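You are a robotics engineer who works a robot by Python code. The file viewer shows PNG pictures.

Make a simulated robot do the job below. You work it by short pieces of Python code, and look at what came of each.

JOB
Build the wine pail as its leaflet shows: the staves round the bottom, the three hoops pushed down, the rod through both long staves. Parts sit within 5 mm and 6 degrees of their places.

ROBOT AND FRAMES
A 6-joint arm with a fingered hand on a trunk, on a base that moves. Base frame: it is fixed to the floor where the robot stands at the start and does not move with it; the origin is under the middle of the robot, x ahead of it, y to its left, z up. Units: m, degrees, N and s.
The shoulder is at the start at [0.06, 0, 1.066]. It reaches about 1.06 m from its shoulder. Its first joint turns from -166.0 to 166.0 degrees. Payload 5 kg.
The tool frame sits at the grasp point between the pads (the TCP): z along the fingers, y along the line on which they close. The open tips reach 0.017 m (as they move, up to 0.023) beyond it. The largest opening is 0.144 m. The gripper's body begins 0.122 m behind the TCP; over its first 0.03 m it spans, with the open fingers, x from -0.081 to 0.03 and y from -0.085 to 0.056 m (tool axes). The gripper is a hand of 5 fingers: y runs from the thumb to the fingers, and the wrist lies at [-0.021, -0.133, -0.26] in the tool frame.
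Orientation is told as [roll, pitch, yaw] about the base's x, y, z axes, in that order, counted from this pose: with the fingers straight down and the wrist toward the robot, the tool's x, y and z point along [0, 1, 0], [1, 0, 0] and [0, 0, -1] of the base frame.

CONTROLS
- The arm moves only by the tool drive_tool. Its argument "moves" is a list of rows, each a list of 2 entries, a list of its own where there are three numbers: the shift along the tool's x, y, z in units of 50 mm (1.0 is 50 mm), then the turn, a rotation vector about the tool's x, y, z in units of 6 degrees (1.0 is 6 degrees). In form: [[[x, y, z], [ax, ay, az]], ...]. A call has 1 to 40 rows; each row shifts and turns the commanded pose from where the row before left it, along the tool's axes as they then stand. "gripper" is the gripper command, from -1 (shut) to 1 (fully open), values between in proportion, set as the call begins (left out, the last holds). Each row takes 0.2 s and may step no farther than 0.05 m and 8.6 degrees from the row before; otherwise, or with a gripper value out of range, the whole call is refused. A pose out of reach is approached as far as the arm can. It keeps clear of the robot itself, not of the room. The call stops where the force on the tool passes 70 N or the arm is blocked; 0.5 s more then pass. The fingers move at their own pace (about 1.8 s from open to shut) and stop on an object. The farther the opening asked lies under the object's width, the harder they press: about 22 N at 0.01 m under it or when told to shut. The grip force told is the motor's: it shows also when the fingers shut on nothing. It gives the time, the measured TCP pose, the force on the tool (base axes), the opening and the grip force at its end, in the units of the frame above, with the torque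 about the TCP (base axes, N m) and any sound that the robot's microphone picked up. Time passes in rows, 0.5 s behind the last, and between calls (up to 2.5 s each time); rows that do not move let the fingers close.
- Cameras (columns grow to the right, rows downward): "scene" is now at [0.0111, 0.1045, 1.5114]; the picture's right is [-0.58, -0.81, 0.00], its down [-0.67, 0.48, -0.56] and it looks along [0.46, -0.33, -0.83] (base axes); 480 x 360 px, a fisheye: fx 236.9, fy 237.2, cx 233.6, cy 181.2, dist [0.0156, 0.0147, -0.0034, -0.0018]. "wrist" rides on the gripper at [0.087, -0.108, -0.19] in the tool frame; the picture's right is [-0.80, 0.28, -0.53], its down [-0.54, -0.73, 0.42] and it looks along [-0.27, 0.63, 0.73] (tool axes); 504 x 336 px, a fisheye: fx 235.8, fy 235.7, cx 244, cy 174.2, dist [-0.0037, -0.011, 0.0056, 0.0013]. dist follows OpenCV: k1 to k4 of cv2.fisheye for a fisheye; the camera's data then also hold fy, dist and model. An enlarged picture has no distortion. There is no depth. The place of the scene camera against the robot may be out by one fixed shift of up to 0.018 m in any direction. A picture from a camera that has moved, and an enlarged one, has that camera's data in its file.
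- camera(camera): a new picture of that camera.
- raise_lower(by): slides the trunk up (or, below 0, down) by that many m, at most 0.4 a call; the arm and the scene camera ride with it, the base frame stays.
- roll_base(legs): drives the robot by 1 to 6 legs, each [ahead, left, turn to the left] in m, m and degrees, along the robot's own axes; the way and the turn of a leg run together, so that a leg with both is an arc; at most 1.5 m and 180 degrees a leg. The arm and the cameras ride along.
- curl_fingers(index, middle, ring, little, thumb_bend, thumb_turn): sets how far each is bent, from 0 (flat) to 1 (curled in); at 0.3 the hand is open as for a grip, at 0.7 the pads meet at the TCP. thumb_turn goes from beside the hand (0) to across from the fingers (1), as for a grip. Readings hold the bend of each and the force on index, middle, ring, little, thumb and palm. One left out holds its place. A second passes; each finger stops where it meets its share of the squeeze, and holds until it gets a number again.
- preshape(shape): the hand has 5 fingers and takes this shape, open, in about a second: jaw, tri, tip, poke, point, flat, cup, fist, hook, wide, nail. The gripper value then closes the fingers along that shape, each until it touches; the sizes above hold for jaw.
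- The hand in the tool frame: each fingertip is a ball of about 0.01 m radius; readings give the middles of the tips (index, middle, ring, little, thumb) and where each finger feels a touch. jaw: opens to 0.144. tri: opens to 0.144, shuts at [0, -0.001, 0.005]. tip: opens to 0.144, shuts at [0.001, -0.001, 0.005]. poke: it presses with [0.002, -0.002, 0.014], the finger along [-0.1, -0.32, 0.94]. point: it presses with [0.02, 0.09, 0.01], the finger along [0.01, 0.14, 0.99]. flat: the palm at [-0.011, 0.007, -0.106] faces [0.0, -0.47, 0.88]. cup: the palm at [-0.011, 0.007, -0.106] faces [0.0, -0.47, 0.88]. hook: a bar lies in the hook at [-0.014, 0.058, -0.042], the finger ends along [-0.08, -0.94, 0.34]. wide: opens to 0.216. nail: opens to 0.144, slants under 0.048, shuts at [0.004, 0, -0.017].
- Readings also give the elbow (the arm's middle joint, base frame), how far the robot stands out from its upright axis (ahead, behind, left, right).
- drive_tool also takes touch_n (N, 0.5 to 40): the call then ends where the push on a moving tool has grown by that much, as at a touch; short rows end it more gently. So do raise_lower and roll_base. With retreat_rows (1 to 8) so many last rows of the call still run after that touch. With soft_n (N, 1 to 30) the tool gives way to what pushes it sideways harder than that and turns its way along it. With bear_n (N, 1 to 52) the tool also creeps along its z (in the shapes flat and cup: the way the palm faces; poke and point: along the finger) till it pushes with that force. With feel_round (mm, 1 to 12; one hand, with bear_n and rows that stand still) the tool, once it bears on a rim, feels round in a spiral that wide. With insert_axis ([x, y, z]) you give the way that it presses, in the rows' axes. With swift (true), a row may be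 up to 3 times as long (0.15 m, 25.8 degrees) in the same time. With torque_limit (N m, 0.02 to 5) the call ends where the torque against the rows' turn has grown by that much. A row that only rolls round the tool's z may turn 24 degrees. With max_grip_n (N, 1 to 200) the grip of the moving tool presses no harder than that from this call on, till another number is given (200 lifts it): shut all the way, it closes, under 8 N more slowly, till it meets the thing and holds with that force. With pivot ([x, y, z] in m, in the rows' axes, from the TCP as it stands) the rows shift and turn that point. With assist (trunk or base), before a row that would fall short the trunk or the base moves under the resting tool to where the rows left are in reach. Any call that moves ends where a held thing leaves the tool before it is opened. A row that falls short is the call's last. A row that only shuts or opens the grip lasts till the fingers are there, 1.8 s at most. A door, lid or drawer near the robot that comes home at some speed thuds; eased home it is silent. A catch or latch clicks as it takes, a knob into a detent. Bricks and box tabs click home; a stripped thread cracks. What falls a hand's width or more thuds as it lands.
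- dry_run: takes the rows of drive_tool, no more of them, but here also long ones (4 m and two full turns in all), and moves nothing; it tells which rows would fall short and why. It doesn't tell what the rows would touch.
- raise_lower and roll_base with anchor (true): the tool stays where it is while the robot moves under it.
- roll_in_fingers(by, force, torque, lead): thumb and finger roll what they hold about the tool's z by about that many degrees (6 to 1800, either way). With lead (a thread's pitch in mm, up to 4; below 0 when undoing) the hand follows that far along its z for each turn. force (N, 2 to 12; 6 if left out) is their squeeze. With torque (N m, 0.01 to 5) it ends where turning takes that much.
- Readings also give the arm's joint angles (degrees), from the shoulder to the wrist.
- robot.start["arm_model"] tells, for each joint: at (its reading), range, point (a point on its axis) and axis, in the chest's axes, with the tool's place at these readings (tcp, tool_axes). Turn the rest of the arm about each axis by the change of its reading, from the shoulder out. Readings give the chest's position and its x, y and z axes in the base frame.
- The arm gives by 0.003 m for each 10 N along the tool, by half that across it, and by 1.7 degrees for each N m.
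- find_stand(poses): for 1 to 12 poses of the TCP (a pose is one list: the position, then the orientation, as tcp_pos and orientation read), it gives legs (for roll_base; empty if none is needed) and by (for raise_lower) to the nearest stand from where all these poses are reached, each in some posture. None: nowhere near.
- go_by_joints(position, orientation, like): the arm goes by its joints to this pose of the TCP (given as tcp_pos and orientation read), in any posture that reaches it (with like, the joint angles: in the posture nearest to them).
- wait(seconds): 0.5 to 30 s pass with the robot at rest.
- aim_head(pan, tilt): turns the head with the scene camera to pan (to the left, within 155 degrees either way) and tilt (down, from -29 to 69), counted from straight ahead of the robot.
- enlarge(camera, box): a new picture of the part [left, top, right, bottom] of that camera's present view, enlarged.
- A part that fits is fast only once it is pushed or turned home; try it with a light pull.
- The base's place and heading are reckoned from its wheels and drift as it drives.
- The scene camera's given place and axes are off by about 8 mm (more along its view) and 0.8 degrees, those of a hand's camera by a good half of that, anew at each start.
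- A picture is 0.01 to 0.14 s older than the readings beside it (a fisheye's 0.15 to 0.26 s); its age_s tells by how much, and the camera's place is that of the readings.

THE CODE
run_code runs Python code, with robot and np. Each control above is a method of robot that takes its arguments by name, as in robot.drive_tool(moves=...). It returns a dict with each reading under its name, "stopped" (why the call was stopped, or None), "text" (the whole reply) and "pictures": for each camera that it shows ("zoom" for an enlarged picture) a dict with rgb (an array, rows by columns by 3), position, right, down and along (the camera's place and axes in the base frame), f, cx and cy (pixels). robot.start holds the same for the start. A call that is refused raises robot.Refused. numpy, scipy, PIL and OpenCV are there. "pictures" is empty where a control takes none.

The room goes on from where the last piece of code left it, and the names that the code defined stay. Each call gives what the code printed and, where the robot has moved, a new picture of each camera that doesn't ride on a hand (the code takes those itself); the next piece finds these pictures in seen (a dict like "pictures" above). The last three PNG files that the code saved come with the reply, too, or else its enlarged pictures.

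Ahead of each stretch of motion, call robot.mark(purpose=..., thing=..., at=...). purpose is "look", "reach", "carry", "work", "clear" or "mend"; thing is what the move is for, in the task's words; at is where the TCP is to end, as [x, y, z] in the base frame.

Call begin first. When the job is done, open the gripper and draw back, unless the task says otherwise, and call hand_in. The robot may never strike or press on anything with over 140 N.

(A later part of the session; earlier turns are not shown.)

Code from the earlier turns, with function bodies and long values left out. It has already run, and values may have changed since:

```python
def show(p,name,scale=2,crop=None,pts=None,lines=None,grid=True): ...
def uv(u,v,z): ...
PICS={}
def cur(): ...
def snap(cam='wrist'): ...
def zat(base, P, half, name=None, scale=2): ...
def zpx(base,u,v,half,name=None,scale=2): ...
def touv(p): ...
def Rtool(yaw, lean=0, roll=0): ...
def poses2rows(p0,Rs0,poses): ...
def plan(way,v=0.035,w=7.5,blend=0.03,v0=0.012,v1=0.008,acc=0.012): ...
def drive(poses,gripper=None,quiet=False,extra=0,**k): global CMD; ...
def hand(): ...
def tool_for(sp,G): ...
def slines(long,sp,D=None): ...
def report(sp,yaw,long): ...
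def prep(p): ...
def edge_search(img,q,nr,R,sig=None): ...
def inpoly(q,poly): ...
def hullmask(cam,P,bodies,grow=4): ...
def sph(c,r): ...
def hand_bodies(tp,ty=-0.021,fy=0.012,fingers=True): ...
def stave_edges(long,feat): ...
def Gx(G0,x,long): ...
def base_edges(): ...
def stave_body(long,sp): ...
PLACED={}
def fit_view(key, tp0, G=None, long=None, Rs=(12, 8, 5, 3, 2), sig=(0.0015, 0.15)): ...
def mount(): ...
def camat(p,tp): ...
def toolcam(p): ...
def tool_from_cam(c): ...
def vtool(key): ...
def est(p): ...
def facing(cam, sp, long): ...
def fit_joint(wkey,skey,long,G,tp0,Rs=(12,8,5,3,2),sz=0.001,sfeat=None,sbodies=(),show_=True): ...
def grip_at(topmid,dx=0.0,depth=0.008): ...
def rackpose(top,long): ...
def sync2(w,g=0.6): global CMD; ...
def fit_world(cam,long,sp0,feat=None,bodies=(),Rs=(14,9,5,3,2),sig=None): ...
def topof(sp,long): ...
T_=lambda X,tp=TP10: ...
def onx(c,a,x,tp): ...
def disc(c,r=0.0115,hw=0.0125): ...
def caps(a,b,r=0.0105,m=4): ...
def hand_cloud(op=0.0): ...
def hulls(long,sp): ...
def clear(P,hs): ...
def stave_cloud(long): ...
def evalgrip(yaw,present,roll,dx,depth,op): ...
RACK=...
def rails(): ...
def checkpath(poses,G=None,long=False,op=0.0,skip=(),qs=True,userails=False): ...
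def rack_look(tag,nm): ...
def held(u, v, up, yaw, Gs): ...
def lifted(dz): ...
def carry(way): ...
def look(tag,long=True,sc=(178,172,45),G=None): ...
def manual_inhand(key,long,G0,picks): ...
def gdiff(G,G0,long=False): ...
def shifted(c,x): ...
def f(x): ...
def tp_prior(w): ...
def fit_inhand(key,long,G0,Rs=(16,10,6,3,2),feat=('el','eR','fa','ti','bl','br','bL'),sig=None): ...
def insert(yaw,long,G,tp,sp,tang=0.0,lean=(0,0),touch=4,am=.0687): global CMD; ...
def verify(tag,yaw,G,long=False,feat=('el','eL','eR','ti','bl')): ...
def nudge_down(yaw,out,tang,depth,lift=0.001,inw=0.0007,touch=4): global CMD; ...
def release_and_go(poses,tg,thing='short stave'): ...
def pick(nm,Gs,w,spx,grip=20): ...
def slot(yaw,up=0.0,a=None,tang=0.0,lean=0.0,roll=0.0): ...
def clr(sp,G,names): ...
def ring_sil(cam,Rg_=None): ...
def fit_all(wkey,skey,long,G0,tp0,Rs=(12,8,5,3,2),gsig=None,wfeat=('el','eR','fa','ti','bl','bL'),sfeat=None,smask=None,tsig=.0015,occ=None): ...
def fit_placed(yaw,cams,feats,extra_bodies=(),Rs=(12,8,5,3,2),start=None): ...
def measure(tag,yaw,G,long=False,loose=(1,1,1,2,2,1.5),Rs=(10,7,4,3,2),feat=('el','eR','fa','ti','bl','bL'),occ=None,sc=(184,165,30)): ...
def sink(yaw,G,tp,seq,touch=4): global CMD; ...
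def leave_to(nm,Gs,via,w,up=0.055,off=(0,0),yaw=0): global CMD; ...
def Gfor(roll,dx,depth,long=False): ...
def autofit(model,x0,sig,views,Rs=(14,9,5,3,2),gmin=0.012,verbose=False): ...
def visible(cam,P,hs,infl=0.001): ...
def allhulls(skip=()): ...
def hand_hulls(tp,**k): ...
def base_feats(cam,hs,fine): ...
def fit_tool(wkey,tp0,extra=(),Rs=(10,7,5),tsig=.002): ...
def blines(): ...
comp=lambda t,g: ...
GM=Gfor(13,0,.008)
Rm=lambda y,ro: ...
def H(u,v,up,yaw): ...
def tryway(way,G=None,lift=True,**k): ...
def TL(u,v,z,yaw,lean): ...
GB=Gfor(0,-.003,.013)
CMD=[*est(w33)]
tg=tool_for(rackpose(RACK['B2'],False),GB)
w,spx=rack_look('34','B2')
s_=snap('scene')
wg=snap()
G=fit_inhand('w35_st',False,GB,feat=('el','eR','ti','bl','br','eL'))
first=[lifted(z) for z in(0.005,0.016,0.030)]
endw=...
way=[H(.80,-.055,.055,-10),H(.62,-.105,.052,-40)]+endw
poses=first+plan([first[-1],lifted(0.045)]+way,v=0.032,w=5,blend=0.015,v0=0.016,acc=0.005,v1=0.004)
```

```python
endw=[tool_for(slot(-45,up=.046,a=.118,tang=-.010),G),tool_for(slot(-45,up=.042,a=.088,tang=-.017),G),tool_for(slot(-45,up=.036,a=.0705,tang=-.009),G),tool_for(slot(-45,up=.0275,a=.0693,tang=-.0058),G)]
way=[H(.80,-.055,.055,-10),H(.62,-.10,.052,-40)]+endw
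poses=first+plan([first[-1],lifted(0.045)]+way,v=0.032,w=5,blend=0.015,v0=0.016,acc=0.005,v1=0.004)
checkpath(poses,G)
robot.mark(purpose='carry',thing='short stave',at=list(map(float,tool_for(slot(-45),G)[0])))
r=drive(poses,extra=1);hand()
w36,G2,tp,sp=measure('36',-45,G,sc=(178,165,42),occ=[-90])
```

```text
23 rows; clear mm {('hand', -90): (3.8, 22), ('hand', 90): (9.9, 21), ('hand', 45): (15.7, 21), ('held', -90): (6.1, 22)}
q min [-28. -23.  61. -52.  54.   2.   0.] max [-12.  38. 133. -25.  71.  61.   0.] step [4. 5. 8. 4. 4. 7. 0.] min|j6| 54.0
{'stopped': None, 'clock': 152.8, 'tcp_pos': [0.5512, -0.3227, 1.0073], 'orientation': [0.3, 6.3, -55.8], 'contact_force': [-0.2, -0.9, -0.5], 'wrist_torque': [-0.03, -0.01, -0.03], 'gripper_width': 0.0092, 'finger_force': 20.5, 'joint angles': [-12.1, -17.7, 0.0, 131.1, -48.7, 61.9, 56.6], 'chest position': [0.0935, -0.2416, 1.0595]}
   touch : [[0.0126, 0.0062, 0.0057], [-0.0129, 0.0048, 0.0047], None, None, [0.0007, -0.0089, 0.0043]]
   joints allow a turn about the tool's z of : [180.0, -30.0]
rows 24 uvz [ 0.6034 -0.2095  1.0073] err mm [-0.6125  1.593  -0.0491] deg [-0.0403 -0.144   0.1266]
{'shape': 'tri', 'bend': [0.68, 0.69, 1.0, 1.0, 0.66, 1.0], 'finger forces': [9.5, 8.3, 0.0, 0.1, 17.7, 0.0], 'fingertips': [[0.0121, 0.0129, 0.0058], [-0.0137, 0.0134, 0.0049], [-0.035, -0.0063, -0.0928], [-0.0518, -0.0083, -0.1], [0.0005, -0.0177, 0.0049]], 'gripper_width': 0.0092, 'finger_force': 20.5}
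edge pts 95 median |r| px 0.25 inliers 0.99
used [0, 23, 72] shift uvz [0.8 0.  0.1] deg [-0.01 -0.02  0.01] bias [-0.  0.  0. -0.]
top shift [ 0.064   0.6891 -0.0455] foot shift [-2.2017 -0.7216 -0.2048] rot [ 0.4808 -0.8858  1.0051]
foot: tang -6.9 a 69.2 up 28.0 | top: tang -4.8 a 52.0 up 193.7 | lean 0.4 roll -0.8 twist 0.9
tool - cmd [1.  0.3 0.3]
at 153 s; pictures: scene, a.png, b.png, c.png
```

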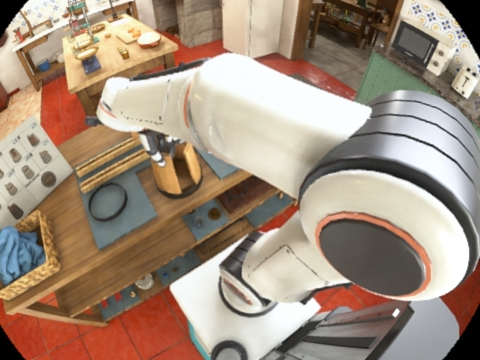

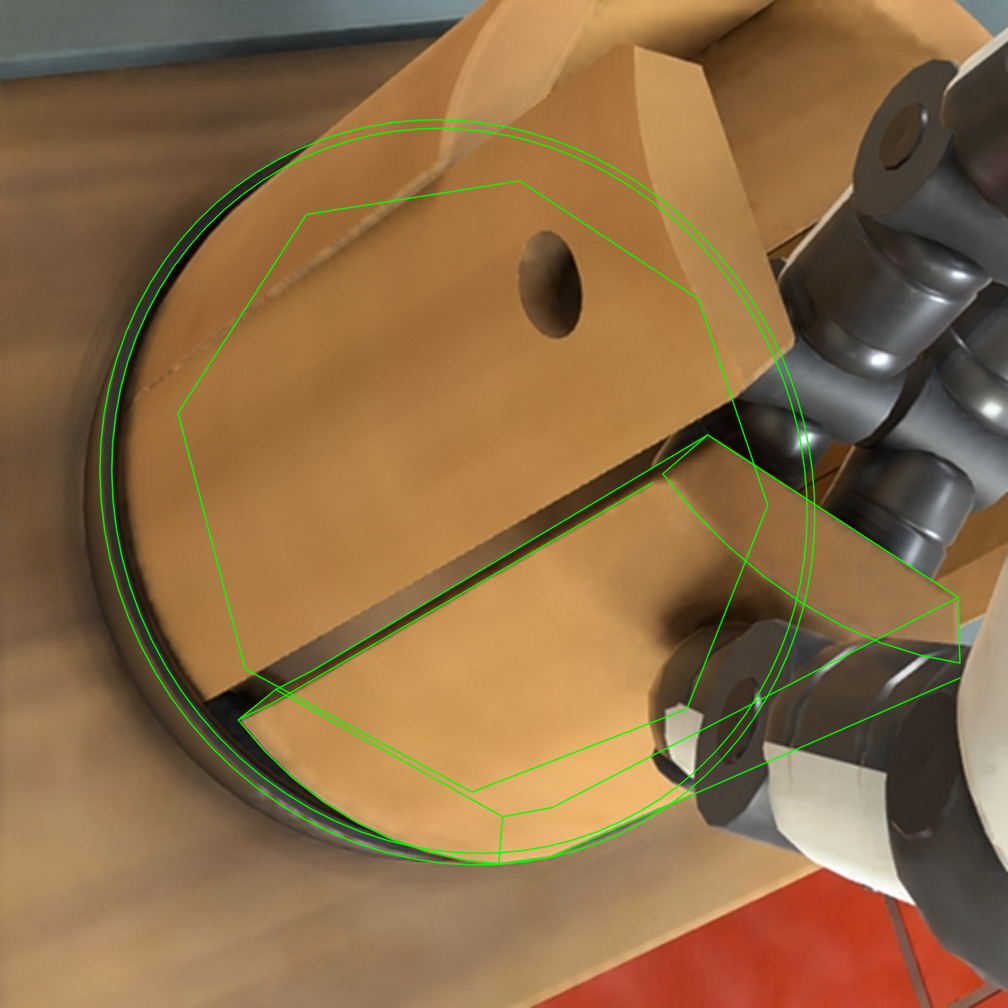

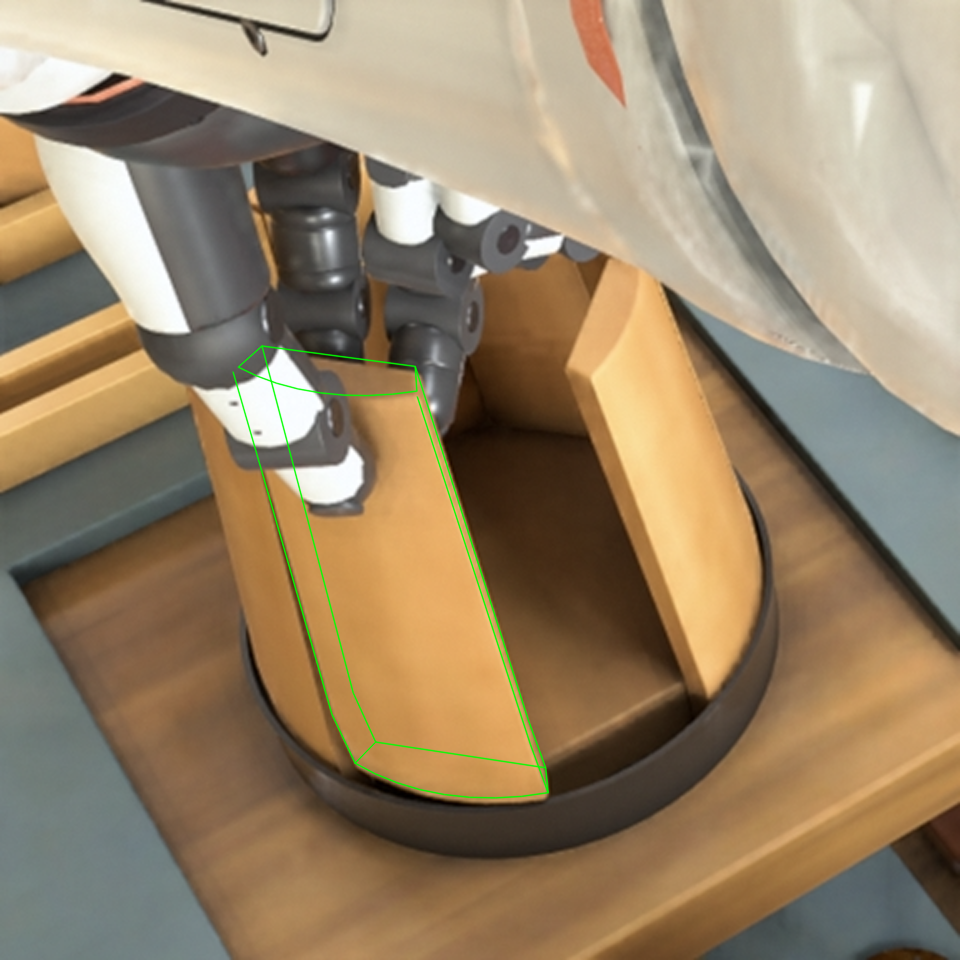

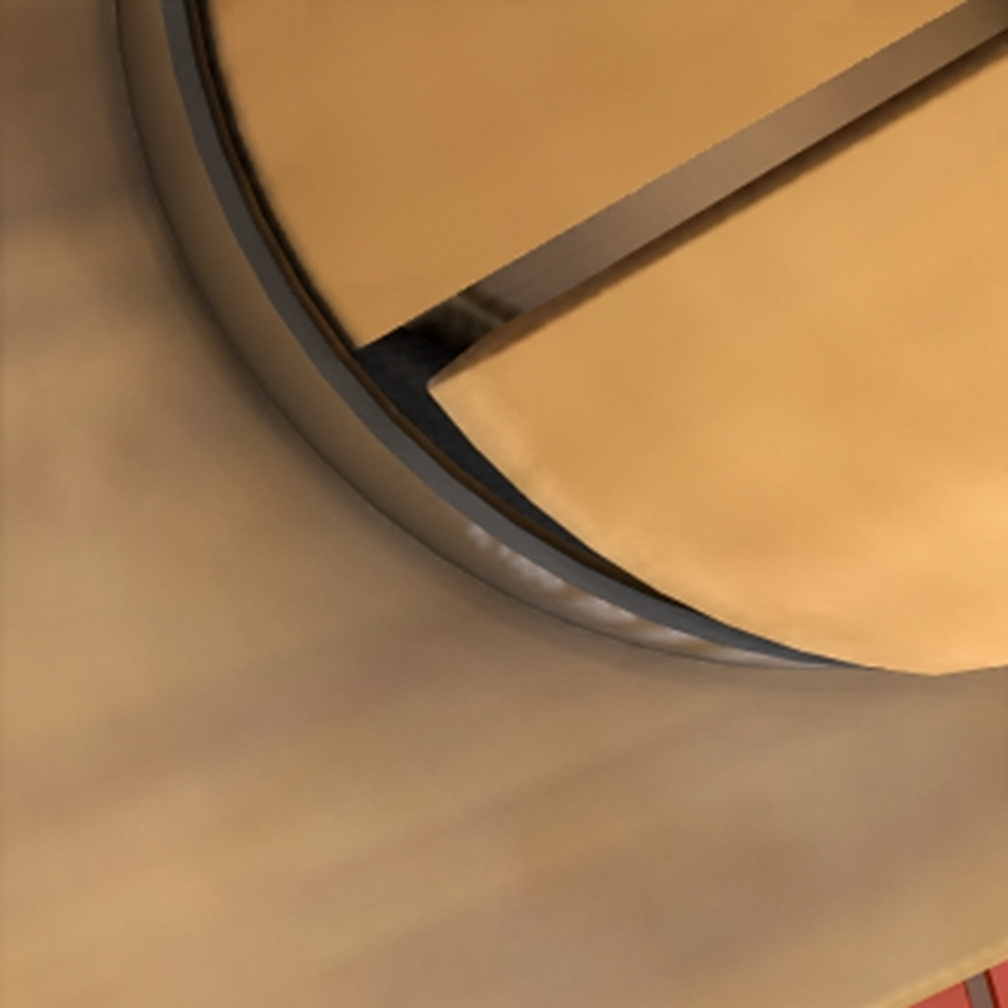

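```python
G=G2
seq=[(.0275,.0690,-.0035,0.6,0.4),(.026,.0689,-.0012,1.5,0.4),(.024,.0689,-.0008,1.5,0.4),(.020,.0689,-.0008,1.5,0.4),(.015,.0688,-.0006,1.1,0.3),(.009,.0686,-.0003,0.7,0.2),(.003,.0684,-.0001,0.2,0.1),(0,.0683,-.0001,0.1,0),(-.0025,.0683,-.0001,0.1,0)]
for u_,a_,t_,r_,l_ in seq:print(clr(slot(-45,up=u_,a=a_,tang=t_,roll=r_,lean=l_),G,[-90]))
r=sink(-45,G,tp,seq)
w37,G2,tp,sp=measure('37',-45,G,sc=(178,165,42),feat=('eL','ti','bl','eR'),Rs=(6,4,3,2),occ=[-90])
```

```text
{'idx': 4.2, 'mid': 25.8, 'ring': 43.6, 'held': 4.4}
{'idx': 4.7, 'mid': 25.8, 'ring': 44.4, 'held': 2.3}
{'idx': 4.6, 'mid': 25.4, 'ring': 44.1, 'held': 1.9}
{'idx': 5.1, 'mid': 25.5, 'ring': 44.1, 'held': 1.9}
{'idx': 4.7, 'mid': 24.4, 'ring': 42.7, 'held': 1.7}
{'idx': 4.3, 'mid': 23.9, 'ring': 41.9, 'held': 1.4}
{'idx': 3.9, 'mid': 23.5, 'ring': 40.5, 'held': 1.0}
{'idx': 3.9, 'mid': 23.6, 'ring': 40.4, 'held': 0.8}
{'idx': 4.2, 'mid': 23.9, 'ring': 40.8, 'held': 0.8}
{'stopped': "stopped in row 9: the force on the tool changed by as much as was asked; the commanded pose now lies on the row's line, as far along as the tool got", 'clock': 155.3, 'tcp_pos': [0.5572, -0.3187, 0.9801], 'orientation': [1.2, 6.0, -55.0], 'contact_force': [-0.6, -0.1, -0.6], 'wrist_torque': [-0.02, 0.0, -0.02], 'gripper_width': 0.0098, 'finger_force': 19.9, 'joint angles': [-12.4, -15.9, 0.0, 133.9, -49.1, 56.1, 61.5], 'chest position': [0.0935, -0.2416, 1.0594]}
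   touch : [[0.0137, 0.0061, 0.0045], [-0.0115, 0.005, 0.0038], None, None, [0.0013, -0.0086, 0.0045]]
   joints allow a turn about the tool's z of : [180.0, -30.0]
   stopped in row 9 : the force on the tool changed by as much as was asked; the commanded pose now lies on the row's line, as far along as the tool got
rows 9 uvz [ 0.6085 -0.2044  0.9801] err mm [0. 0. 0.] deg [0. 0. 0.]
{'shape': 'tri', 'bend': [0.69, 0.69, 1.0, 1.0, 0.66, 1.0], 'finger forces': [9.8, 9.1, 0.0, 0.1, 18.6, 0.0], 'fingertips': [[0.0131, 0.013, 0.0051], [-0.0124, 0.0128, 0.0046], [-0.035, -0.0063, -0.0928], [-0.0518, -0.0083, -0.1], [0.0005, -0.0177, 0.0049]], 'gripper_width': 0.0098, 'finger_force': 19.9}
edge pts 36 median |r| px 0.12 inliers 0.97
used [0, 17, 19] shift uvz [-0.3 -0.7 -0.1] deg [-0.01  0.01 -0.01] bias [-0.  0.  0.  0.]
top shift [ 0.0675 -0.126   0.0213] foot shift [0.3558 1.4669 0.169 ] rot [-0.5504  0.1256 -0.2806]
foot: tang 1.5 a 69.0 up -0.0 | top: tang 1.0 a 54.0 up 165.9 | lean -0.4 roll 0.2 twist -0.1
tool - cmd [-0.3 -0.8 -0.3]
at 155 s; pictures: scene, a.png, b.png, c.png
```

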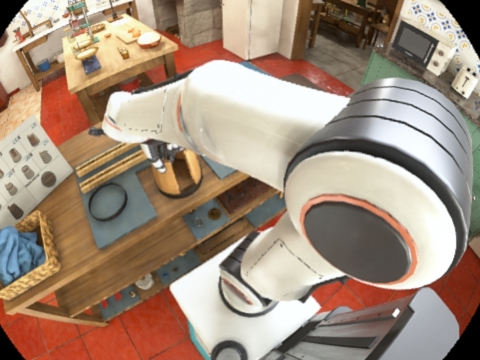

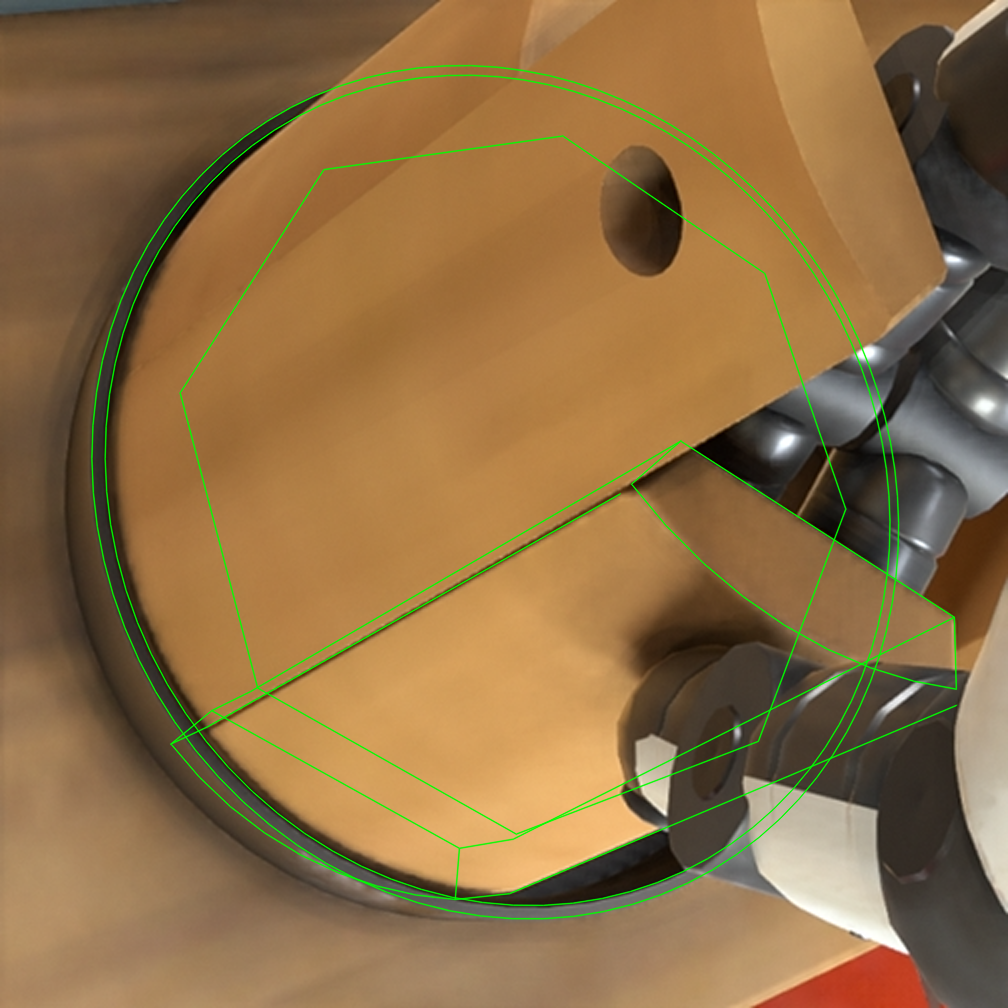

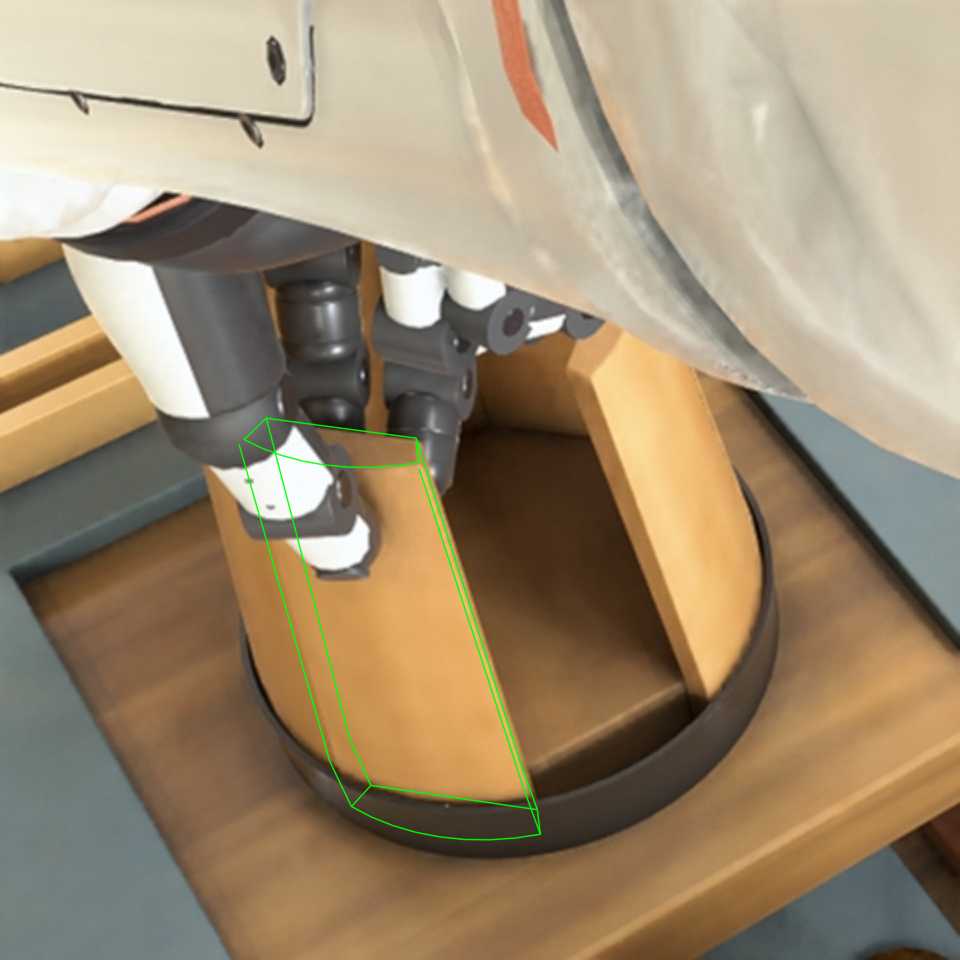

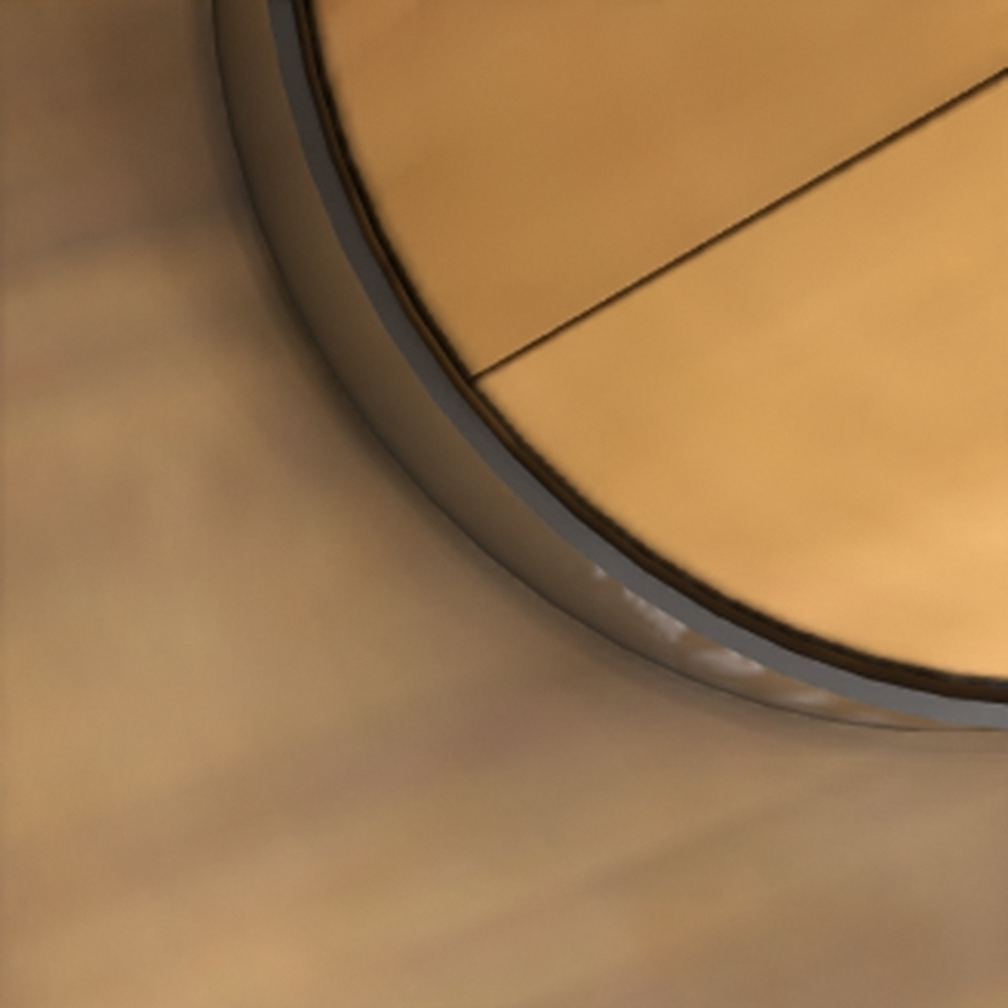

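```python
PLACED[-45]=(False,slot(-45,tang=0.0005,a=0.0685,lean=-0.2,roll=0))
CMD=[*est(w37)];p0,R0_=CMD;Rh=Rtool(-45)
tg=tool_for(rackpose(RACK['B4'],False),GM);ax=Rtool(0,7)[:,2]
d=-Rh[:,0]*0.006
way=[(p0+d*.6+[0,0,0.014],R0_),(p0+d*1.3+[0,0,0.035],R0_),(p0+d*2+Rh[:,1]*.003+[0,0,0.08],R0_),(uv(.69,-.225,1.085),Rtool(-33,7,4)),(uv(.88,-.21,1.07),Rtool(-3,7,12)),(tg[0]-ax*0.06,tg[1]),(tg[0]-ax*0.036,tg[1])]
poses=plan([tuple(CMD)]+way,blend=0.014,v0=0.007,acc=0.008,w=6)
checkpath(poses,op=0.014)
print(robot.dry_run(moves=poses2rows(CMD[0],CMD[1],poses))['text'].split('\n')[0][:200])
for i,t in enumerate(poses[:9]):
    Hc=hand_cloud(0.014);print(i,touv(t[0]),[min((round(float(clear(t[0]+P@t[1].T,hulls(*PLACED[k])))*1000,1),n) for n,P in Hc.items()) for k in (-90,90,45,-45)])
t=tuple(CMD);print([min((round(float(clear(t[0]+P@t[1].T,hulls(*PLACED[k])))*1000,1),n) for n,P in Hc.items()) for k in (-90,90,45,-45)])
```

```text
17 rows; clear mm {('hand', 'B4'): (14.1, 16), ('hand', -90): (9.0, 0), ('hand', 90): (7.6, 2), ('hand', 45): (18.4, 2), ('hand', -45): (7.4, 1)}
q min [-12. -21.  63. -49.  57. -12.   0.] max [ -5.  34. 133. -33.  67.  60.   0.] step [2. 6. 7. 2. 4. 7. 0.] min|j6| 57.0
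every row is in reach
0 [ 0.6074 -0.2057  0.9862] [(9.2, 'idx'), (14.5, 'mid'), (22.5, 'mid'), (8.9, 'idx')]
1 [ 0.6051 -0.208   1.    ] [(9.6, 'idx'), (10.3, 'mid'), (19.8, 'mid'), (7.4, 'idx')]
2 [ 0.603  -0.2108  1.0214] [(9.8, 'idx'), (10.8, 'mid'), (21.2, 'mid'), (14.1, 'idx')]
3 [ 0.6029 -0.2142  1.0505] [(10.3, 'idx'), (15.3, 'mid'), (40.1, 'mid'), (39.3, 'idx')]
4 [ 0.6287 -0.2181  1.0674] [(13.1, 'idx'), (24.3, 'mid'), (57.2, 'mid'), (55.7, 'idx')]
5 [ 0.6604 -0.2217  1.0765] [(20.6, 'idx'), (28.2, 'mid'), (66.5, 'mid'), (64.2, 'idx')]
6 [ 0.6924 -0.2243  1.0839] [(33.3, 'th'), (39.5, 'mid'), (77.6, 'mid'), (75.0, 'idx')]
7 [ 0.7254 -0.2222  1.0822] [(31.6, 'th'), (62.5, 'th'), (91.0, 'th'), (79.2, 'th')]
8 [ 0.7583 -0.2196  1.0796] [(44.0, 'th'), (66.2, 'th'), (107.2, 'th'), (80.4, 'th')]
[(8.8, 'idx'), (15.7, 'ring'), (19.6, 'ring'), (9.6, 'idx')]
at 155 s; pictures: scene
```

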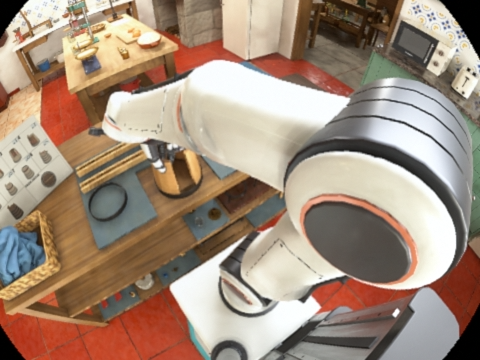

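```python
release_and_go(poses,tg)
w,spx=rack_look('38','B4')
PICS['s38']=snap('scene');PICS['s38_h1']=zpx(PICS['s38'],108,202,30);PICS['s38_p']=zpx(PICS['s38'],178,165,42,'b.png')
show(w,'c.png')
```

```text
[0.0, 0.1, 0.2] [0.0, 0.1, 0.0, 0.0, 0.0, 0.0] 0.0383
{'stopped': None, 'clock': 161.9, 'tcp_pos': [0.8803, -0.383, 1.0283], 'orientation': [-12.9, 6.8, -11.3], 'contact_force': [-0.1, 0.6, 0.4], 'wrist_torque': [0.01, 0.0, -0.04], 'gripper_width': 0.0383, 'finger_force': 0.0, 'joint angles': [-4.9, 33.3, 0.0, 66.6, -32.4, 59.6, -9.2], 'chest position': [0.0953, -0.2416, 1.0592]}
   joints allow a turn about the tool's z of : [70.0, -50.0]
rows 18 uvz [ 0.9379 -0.2047  1.0283] err mm [-2.6734 -0.5118  0.3994] deg [ 0.0584 -0.2155 -0.112 ]
edge pts 75 median |r| px 0.19 inliers 0.97
B4 top [ 0.9435 -0.2045  0.9995] was [ 0.942  -0.2037  0.9995] rot [ 0.9131 -0.1125  0.2329]
at 162 s; pictures: scene, a.png, b.png, c.png
```

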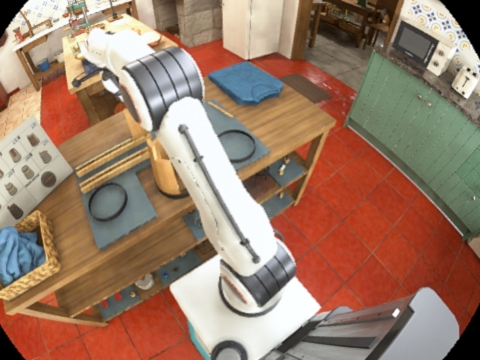

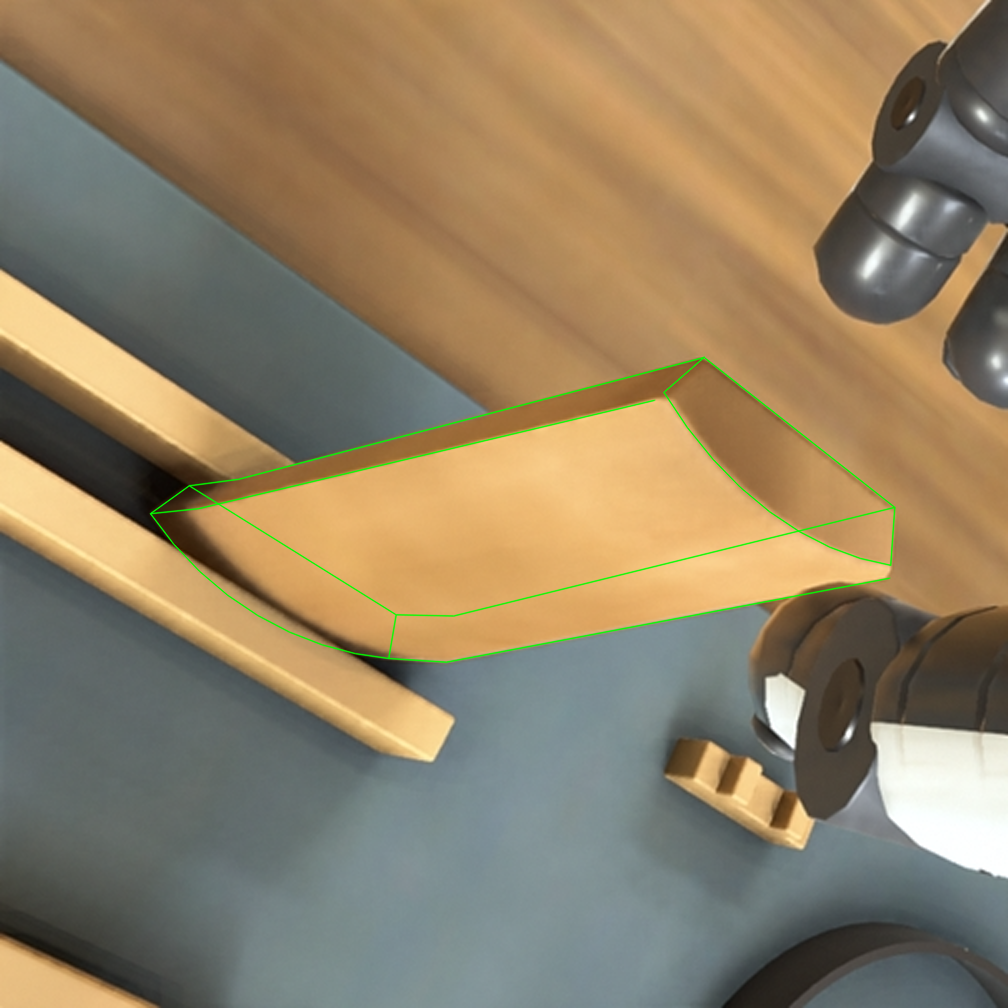

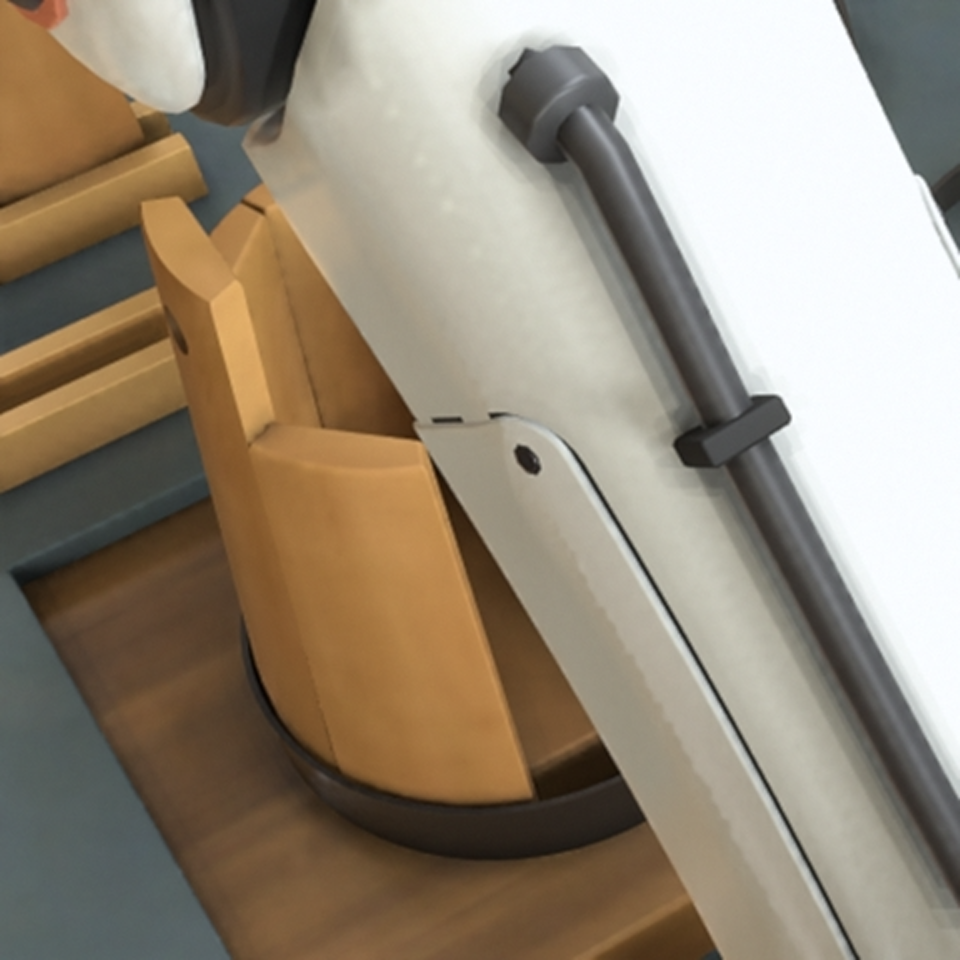

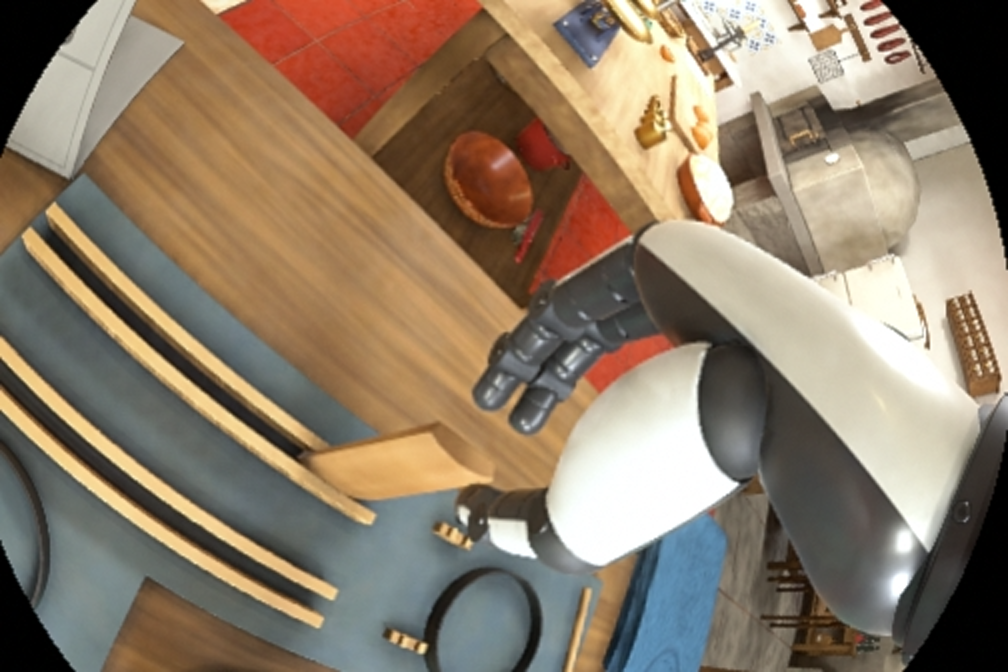

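```python
PICS['w38_h3']=zpx(w,243,300,36)
pick('B4',GM,w,spx)
wg=snap();PICS['w39']=wg;PICS['w39_st']=zat(wg,cur()[0]+[0,0,-0.045],70)
G=fit_inhand('w39_st',False,GM,feat=('el','eR','ti','bl','br','eL'));gdiff(G,GM,False)
show(toolcam(PICS['w39_st']),'a.png',lines=slines(False,G))
sync2(wg)
endw=[tool_for(slot(0,up=.05,a=.098,tang=.05,lean=2),G),tool_for(slot(0,up=.042,a=.092,tang=.004,lean=1),G),tool_for(slot(0,up=.035,a=.083,tang=0),G)]
way=[H(.80,-.135,.055,-3),H(.66,-.10,.056,-12),H(.585,-.135,.055,-10)]+endw
first=[lifted(z) for z in(0.005,0.016,0.030)]
poses=first+plan([first[-1],lifted(0.045)]+way,v=0.032,w=5,blend=0.02,v0=0.016,acc=0.005,v1=0.004)
checkpath(poses,G)
print(robot.dry_run(moves=poses2rows(CMD[0],CMD[1],poses))['text'].split('\n')[0][:200])
print([touv(comp(t,G)[0]) for t in poses[2:7]])
```

```text
{'stopped': None, 'clock': 165.5, 'tcp_pos': [0.8786, -0.3831, 0.9908], 'orientation': [-13.0, 7.2, -11.0], 'contact_force': [0.1, 0.9, 0.3], 'wrist_torque': [-0.01, -0.04, 0.03], 'gripper_width': 0.0106, 'finger_force': 19.7, 'joint angles': [-5.0, 34.2, 0.0, 70.4, -32.1, 54.7, -6.3], 'chest position': [0.0954, -0.2416, 1.0592]}
   mean force : [0.16, -0.03, 0.2]
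   touch : [[0.0123, 0.008, 0.0047], [-0.013, 0.0075, 0.0053], None, None, [0.0012, -0.0073, 0.0041]]
   joints allow a turn about the tool's z of : [80.0, -60.0]
rows 2 uvz [ 0.9363 -0.2051  0.9908] err mm [-0.7074 -0.9294 -1.369 ] deg [0.0385 0.1963 0.2   ]
{'shape': 'tri', 'bend': [0.67, 0.67, 0.99, 1.0, 0.67, 1.0], 'finger forces': [9.1, 9.3, 0.0, 0.1, 18.3, 0.1], 'fingertips': [[0.0117, 0.0147, 0.0052], [-0.012, 0.0152, 0.006], [-0.0351, -0.0095, -0.088], [-0.0509, -0.0102, -0.096], [-0.0006, -0.0155, 0.0042]], 'gripper_width': 0.0106, 'finger_force': 19.7}
edge pts 80 median |r| px 0.02 inliers 1.00
top shift [-0.0323  4.5218  0.1073] foot shift [-0.1915 -0.4107 -0.4489] rot [ 1.7067 -0.178   1.0898]
24 rows; clear mm {('hand', -90): (10.1, 23), ('hand', 90): (20.8, 23), ('hand', 45): (14.1, 23), ('hand', -45): (10.3, 23), ('held', 45): (6.2, 23), ('held', -45): (7.0, 23)}
q min [-27. -29.  67. -52.  46.  -9.   0.] max [ -2.  34. 138. -29.  64.  32.   0.] step [ 6.  5.  6.  6.  4. 11.  0.] min|j6| 46.0
every row is in reach
[array([ 0.9257, -0.2048,  0.8631]), array([ 0.9206, -0.2023,  0.8747]), array([ 0.9039, -0.1939,  0.8786]), array([ 0.8825, -0.1833,  0.8791]), array([ 0.8571, -0.1706,  0.8797])]
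at 166 s; pictures: scene, a.png
```

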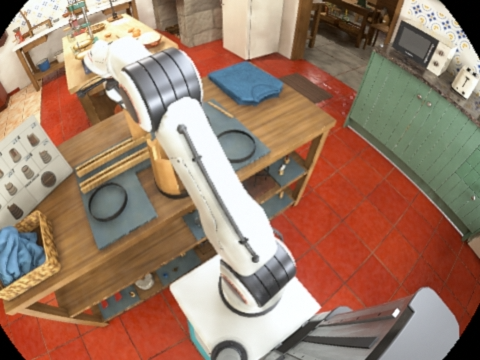

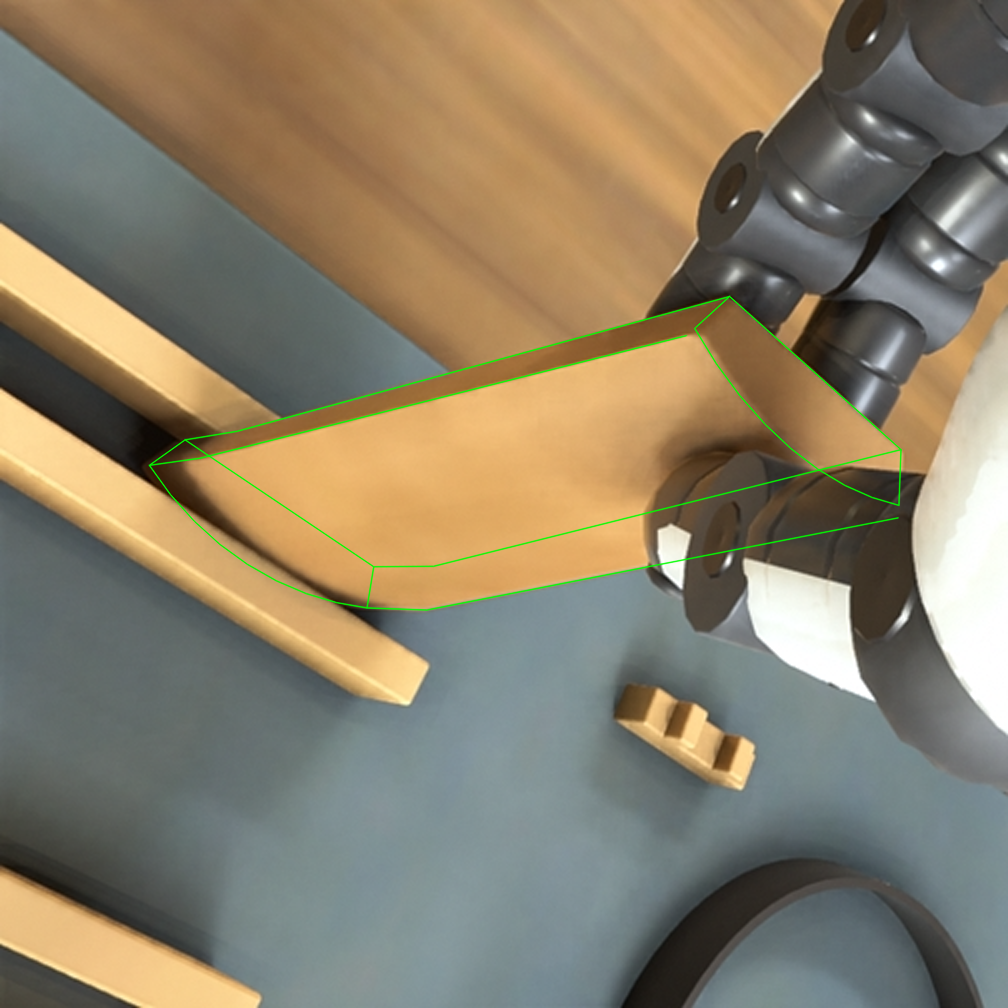

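```python
Gt=(GM[0]+[0,0.0015,0],GM[1])
G=fit_inhand('w39_st',False,Gt,feat=('el','eR','ti','bl','br','eL','ta'),Rs=(6,4,3,2));gdiff(G,GM,False)
show(toolcam(PICS['w39_st']),'a.png',lines=slines(False,G),scale=4,crop=(270,120,490,300))
show(toolcam(PICS['w39_st']),'b.png',scale=4,crop=(270,120,490,300))
```

```text
edge pts 81 median |r| px 0.19 inliers 0.98
top shift [2.0037 2.4606 0.9769] foot shift [-0.5299 -0.1561  0.681 ] rot [ 0.8978 -0.9763  0.9471]
at 166 s; pictures: a.png, b.png
```

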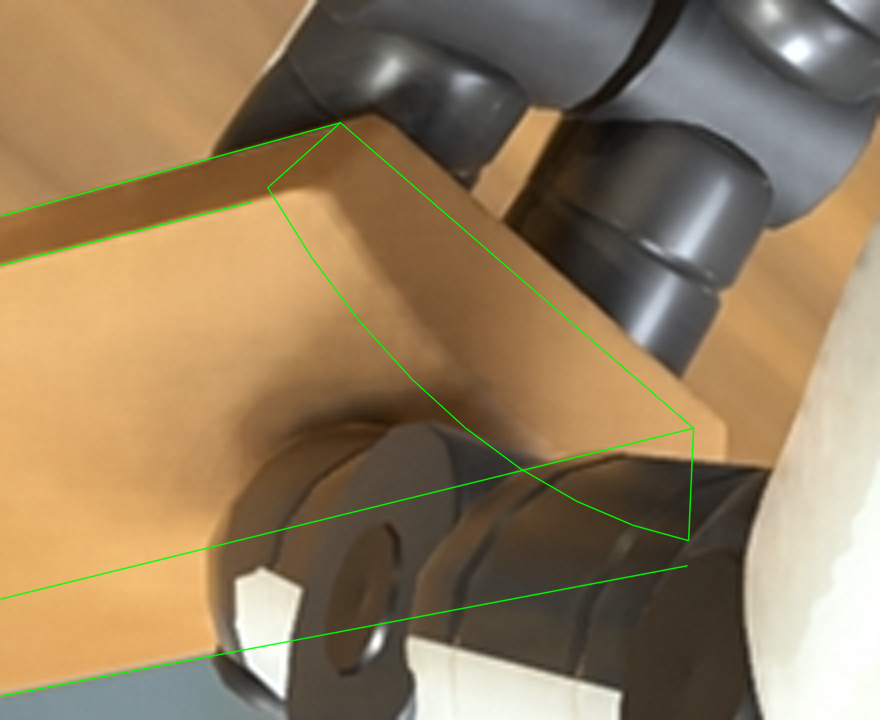

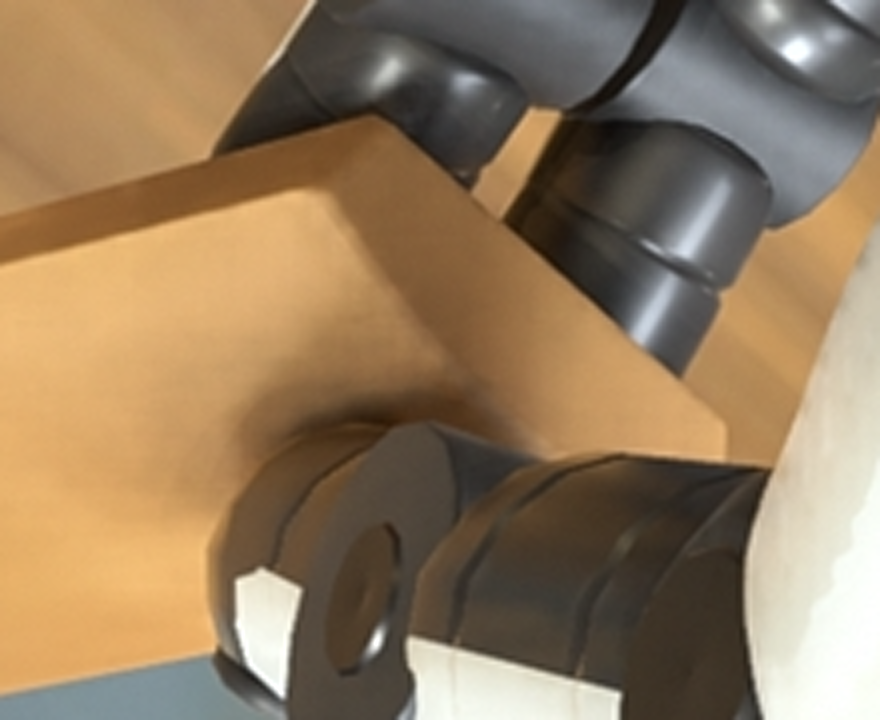

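```python
Gt=(GM[0]+[0,0.0022,-0.002],GM[1])
G=fit_inhand('w39_st',False,Gt,feat=('el','eR','ti','bl','br','eL'),Rs=(8,5,3,2),sig=np.r_[.002,.0005,.0015,np.radians([2,2,2])]);gdiff(G,GM,False)
show(toolcam(PICS['w39_st']),'a.png',lines=slines(False,G))
endw=[tool_for(slot(0,up=.05,a=.098,tang=.05,lean=2),G),tool_for(slot(0,up=.042,a=.092,tang=.004,lean=1),G),tool_for(slot(0,up=.035,a=.083,tang=0),G)]
way=[H(.80,-.135,.055,-3),H(.66,-.10,.056,-12),H(.585,-.135,.055,-10)]+endw
poses=first+plan([first[-1],lifted(0.045)]+way,v=0.032,w=5,blend=0.02,v0=0.016,acc=0.005,v1=0.004)
checkpath(poses,G)
t_=robot.dry_run(moves=poses2rows(CMD[0],CMD[1],poses))['text'].split('\n')[0][:200];print(t_)
assert t_.startswith('every')
robot.mark(purpose='carry',thing='short stave',at=list(map(float,tool_for(slot(0),G)[0])))
r=drive(poses,extra=1);hand()
w40,G2,tp,sp=measure('40',0,G,sc=(178,165,42),occ=[-45])
```

```text
edge pts 82 median |r| px 0.25 inliers 1.00
top shift [ 1.652   3.1734 -2.271 ] foot shift [ 0.354  -0.3808 -2.6618] rot [ 1.2269 -0.5227  0.6787]
23 rows; clear mm {('hand', -90): (9.9, 22), ('hand', 90): (19.3, 22), ('hand', 45): (11.6, 22), ('hand', -45): (10.8, 21), ('held', 45): (6.2, 22), ('held', -45): (7.0, 22)}
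q min [-27. -28.  67. -51.  46.  -9.   0.] max [ -2.  34. 138. -28.  64.  31.   0.] step [ 7.  6.  6.  7.  4. 12.  0.] min|j6| 46.0
every row is in reach
{'stopped': None, 'clock': 171.5, 'tcp_pos': [0.5177, -0.3554, 1.0184], 'orientation': [-12.6, 5.6, -10.7], 'contact_force': [0.1, -0.2, -0.8], 'wrist_torque': [-0.01, 0.03, -0.01], 'gripper_width': 0.0102, 'finger_force': 20.0, 'joint angles': [-1.5, -27.5, 0.0, 137.4, -28.5, 45.8, -6.0], 'chest position': [0.0921, -0.2413, 1.0587]}
   touch : [[0.012, 0.0078, 0.0048], [-0.0118, 0.0073, 0.0051], None, None, [0.0009, -0.0067, 0.0044]]
   joints allow a turn about the tool's z of : [220.0, -120.0]
rows 24 uvz [ 0.5769 -0.2481  1.0184] err mm [ 0.3497 -0.4007  1.0653] deg [-0.1469 -0.145   0.0254]
{'shape': 'tri', 'bend': [0.67, 0.68, 1.0, 1.0, 0.68, 1.0], 'finger forces': [8.9, 9.6, 0.0, 0.1, 18.3, 0.1], 'fingertips': [[0.0125, 0.016, 0.0047], [-0.012, 0.0152, 0.006], [-0.0365, -0.0061, -0.0926], [-0.0515, -0.0087, -0.101], [-0.0006, -0.0155, 0.0042]], 'gripper_width': 0.0102, 'finger_force': 20.0}
edge pts 97 median |r| px 0.23 inliers 0.95
used [0, 19, 78] shift uvz [ 1.6 -0.4  0.1] deg [-0.01 -0.05 -0.01] bias [-0.  0.  0. -0.]
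top shift [ 0.4597 -0.0322  0.2793] foot shift [ 0.4142 -1.4649  0.1331] rot [ 0.4952 -0.1136  0.959 ]
foot: tang -0.3 a 82.5 up 35.2 | top: tang -0.0 a 65.2 up 200.9 | lean 0.4 roll -0.2 twist 1.0
tool - cmd [ 1.6 -0.5  0.4]
at 172 s; pictures: scene, a.png, b.png, c.png
```

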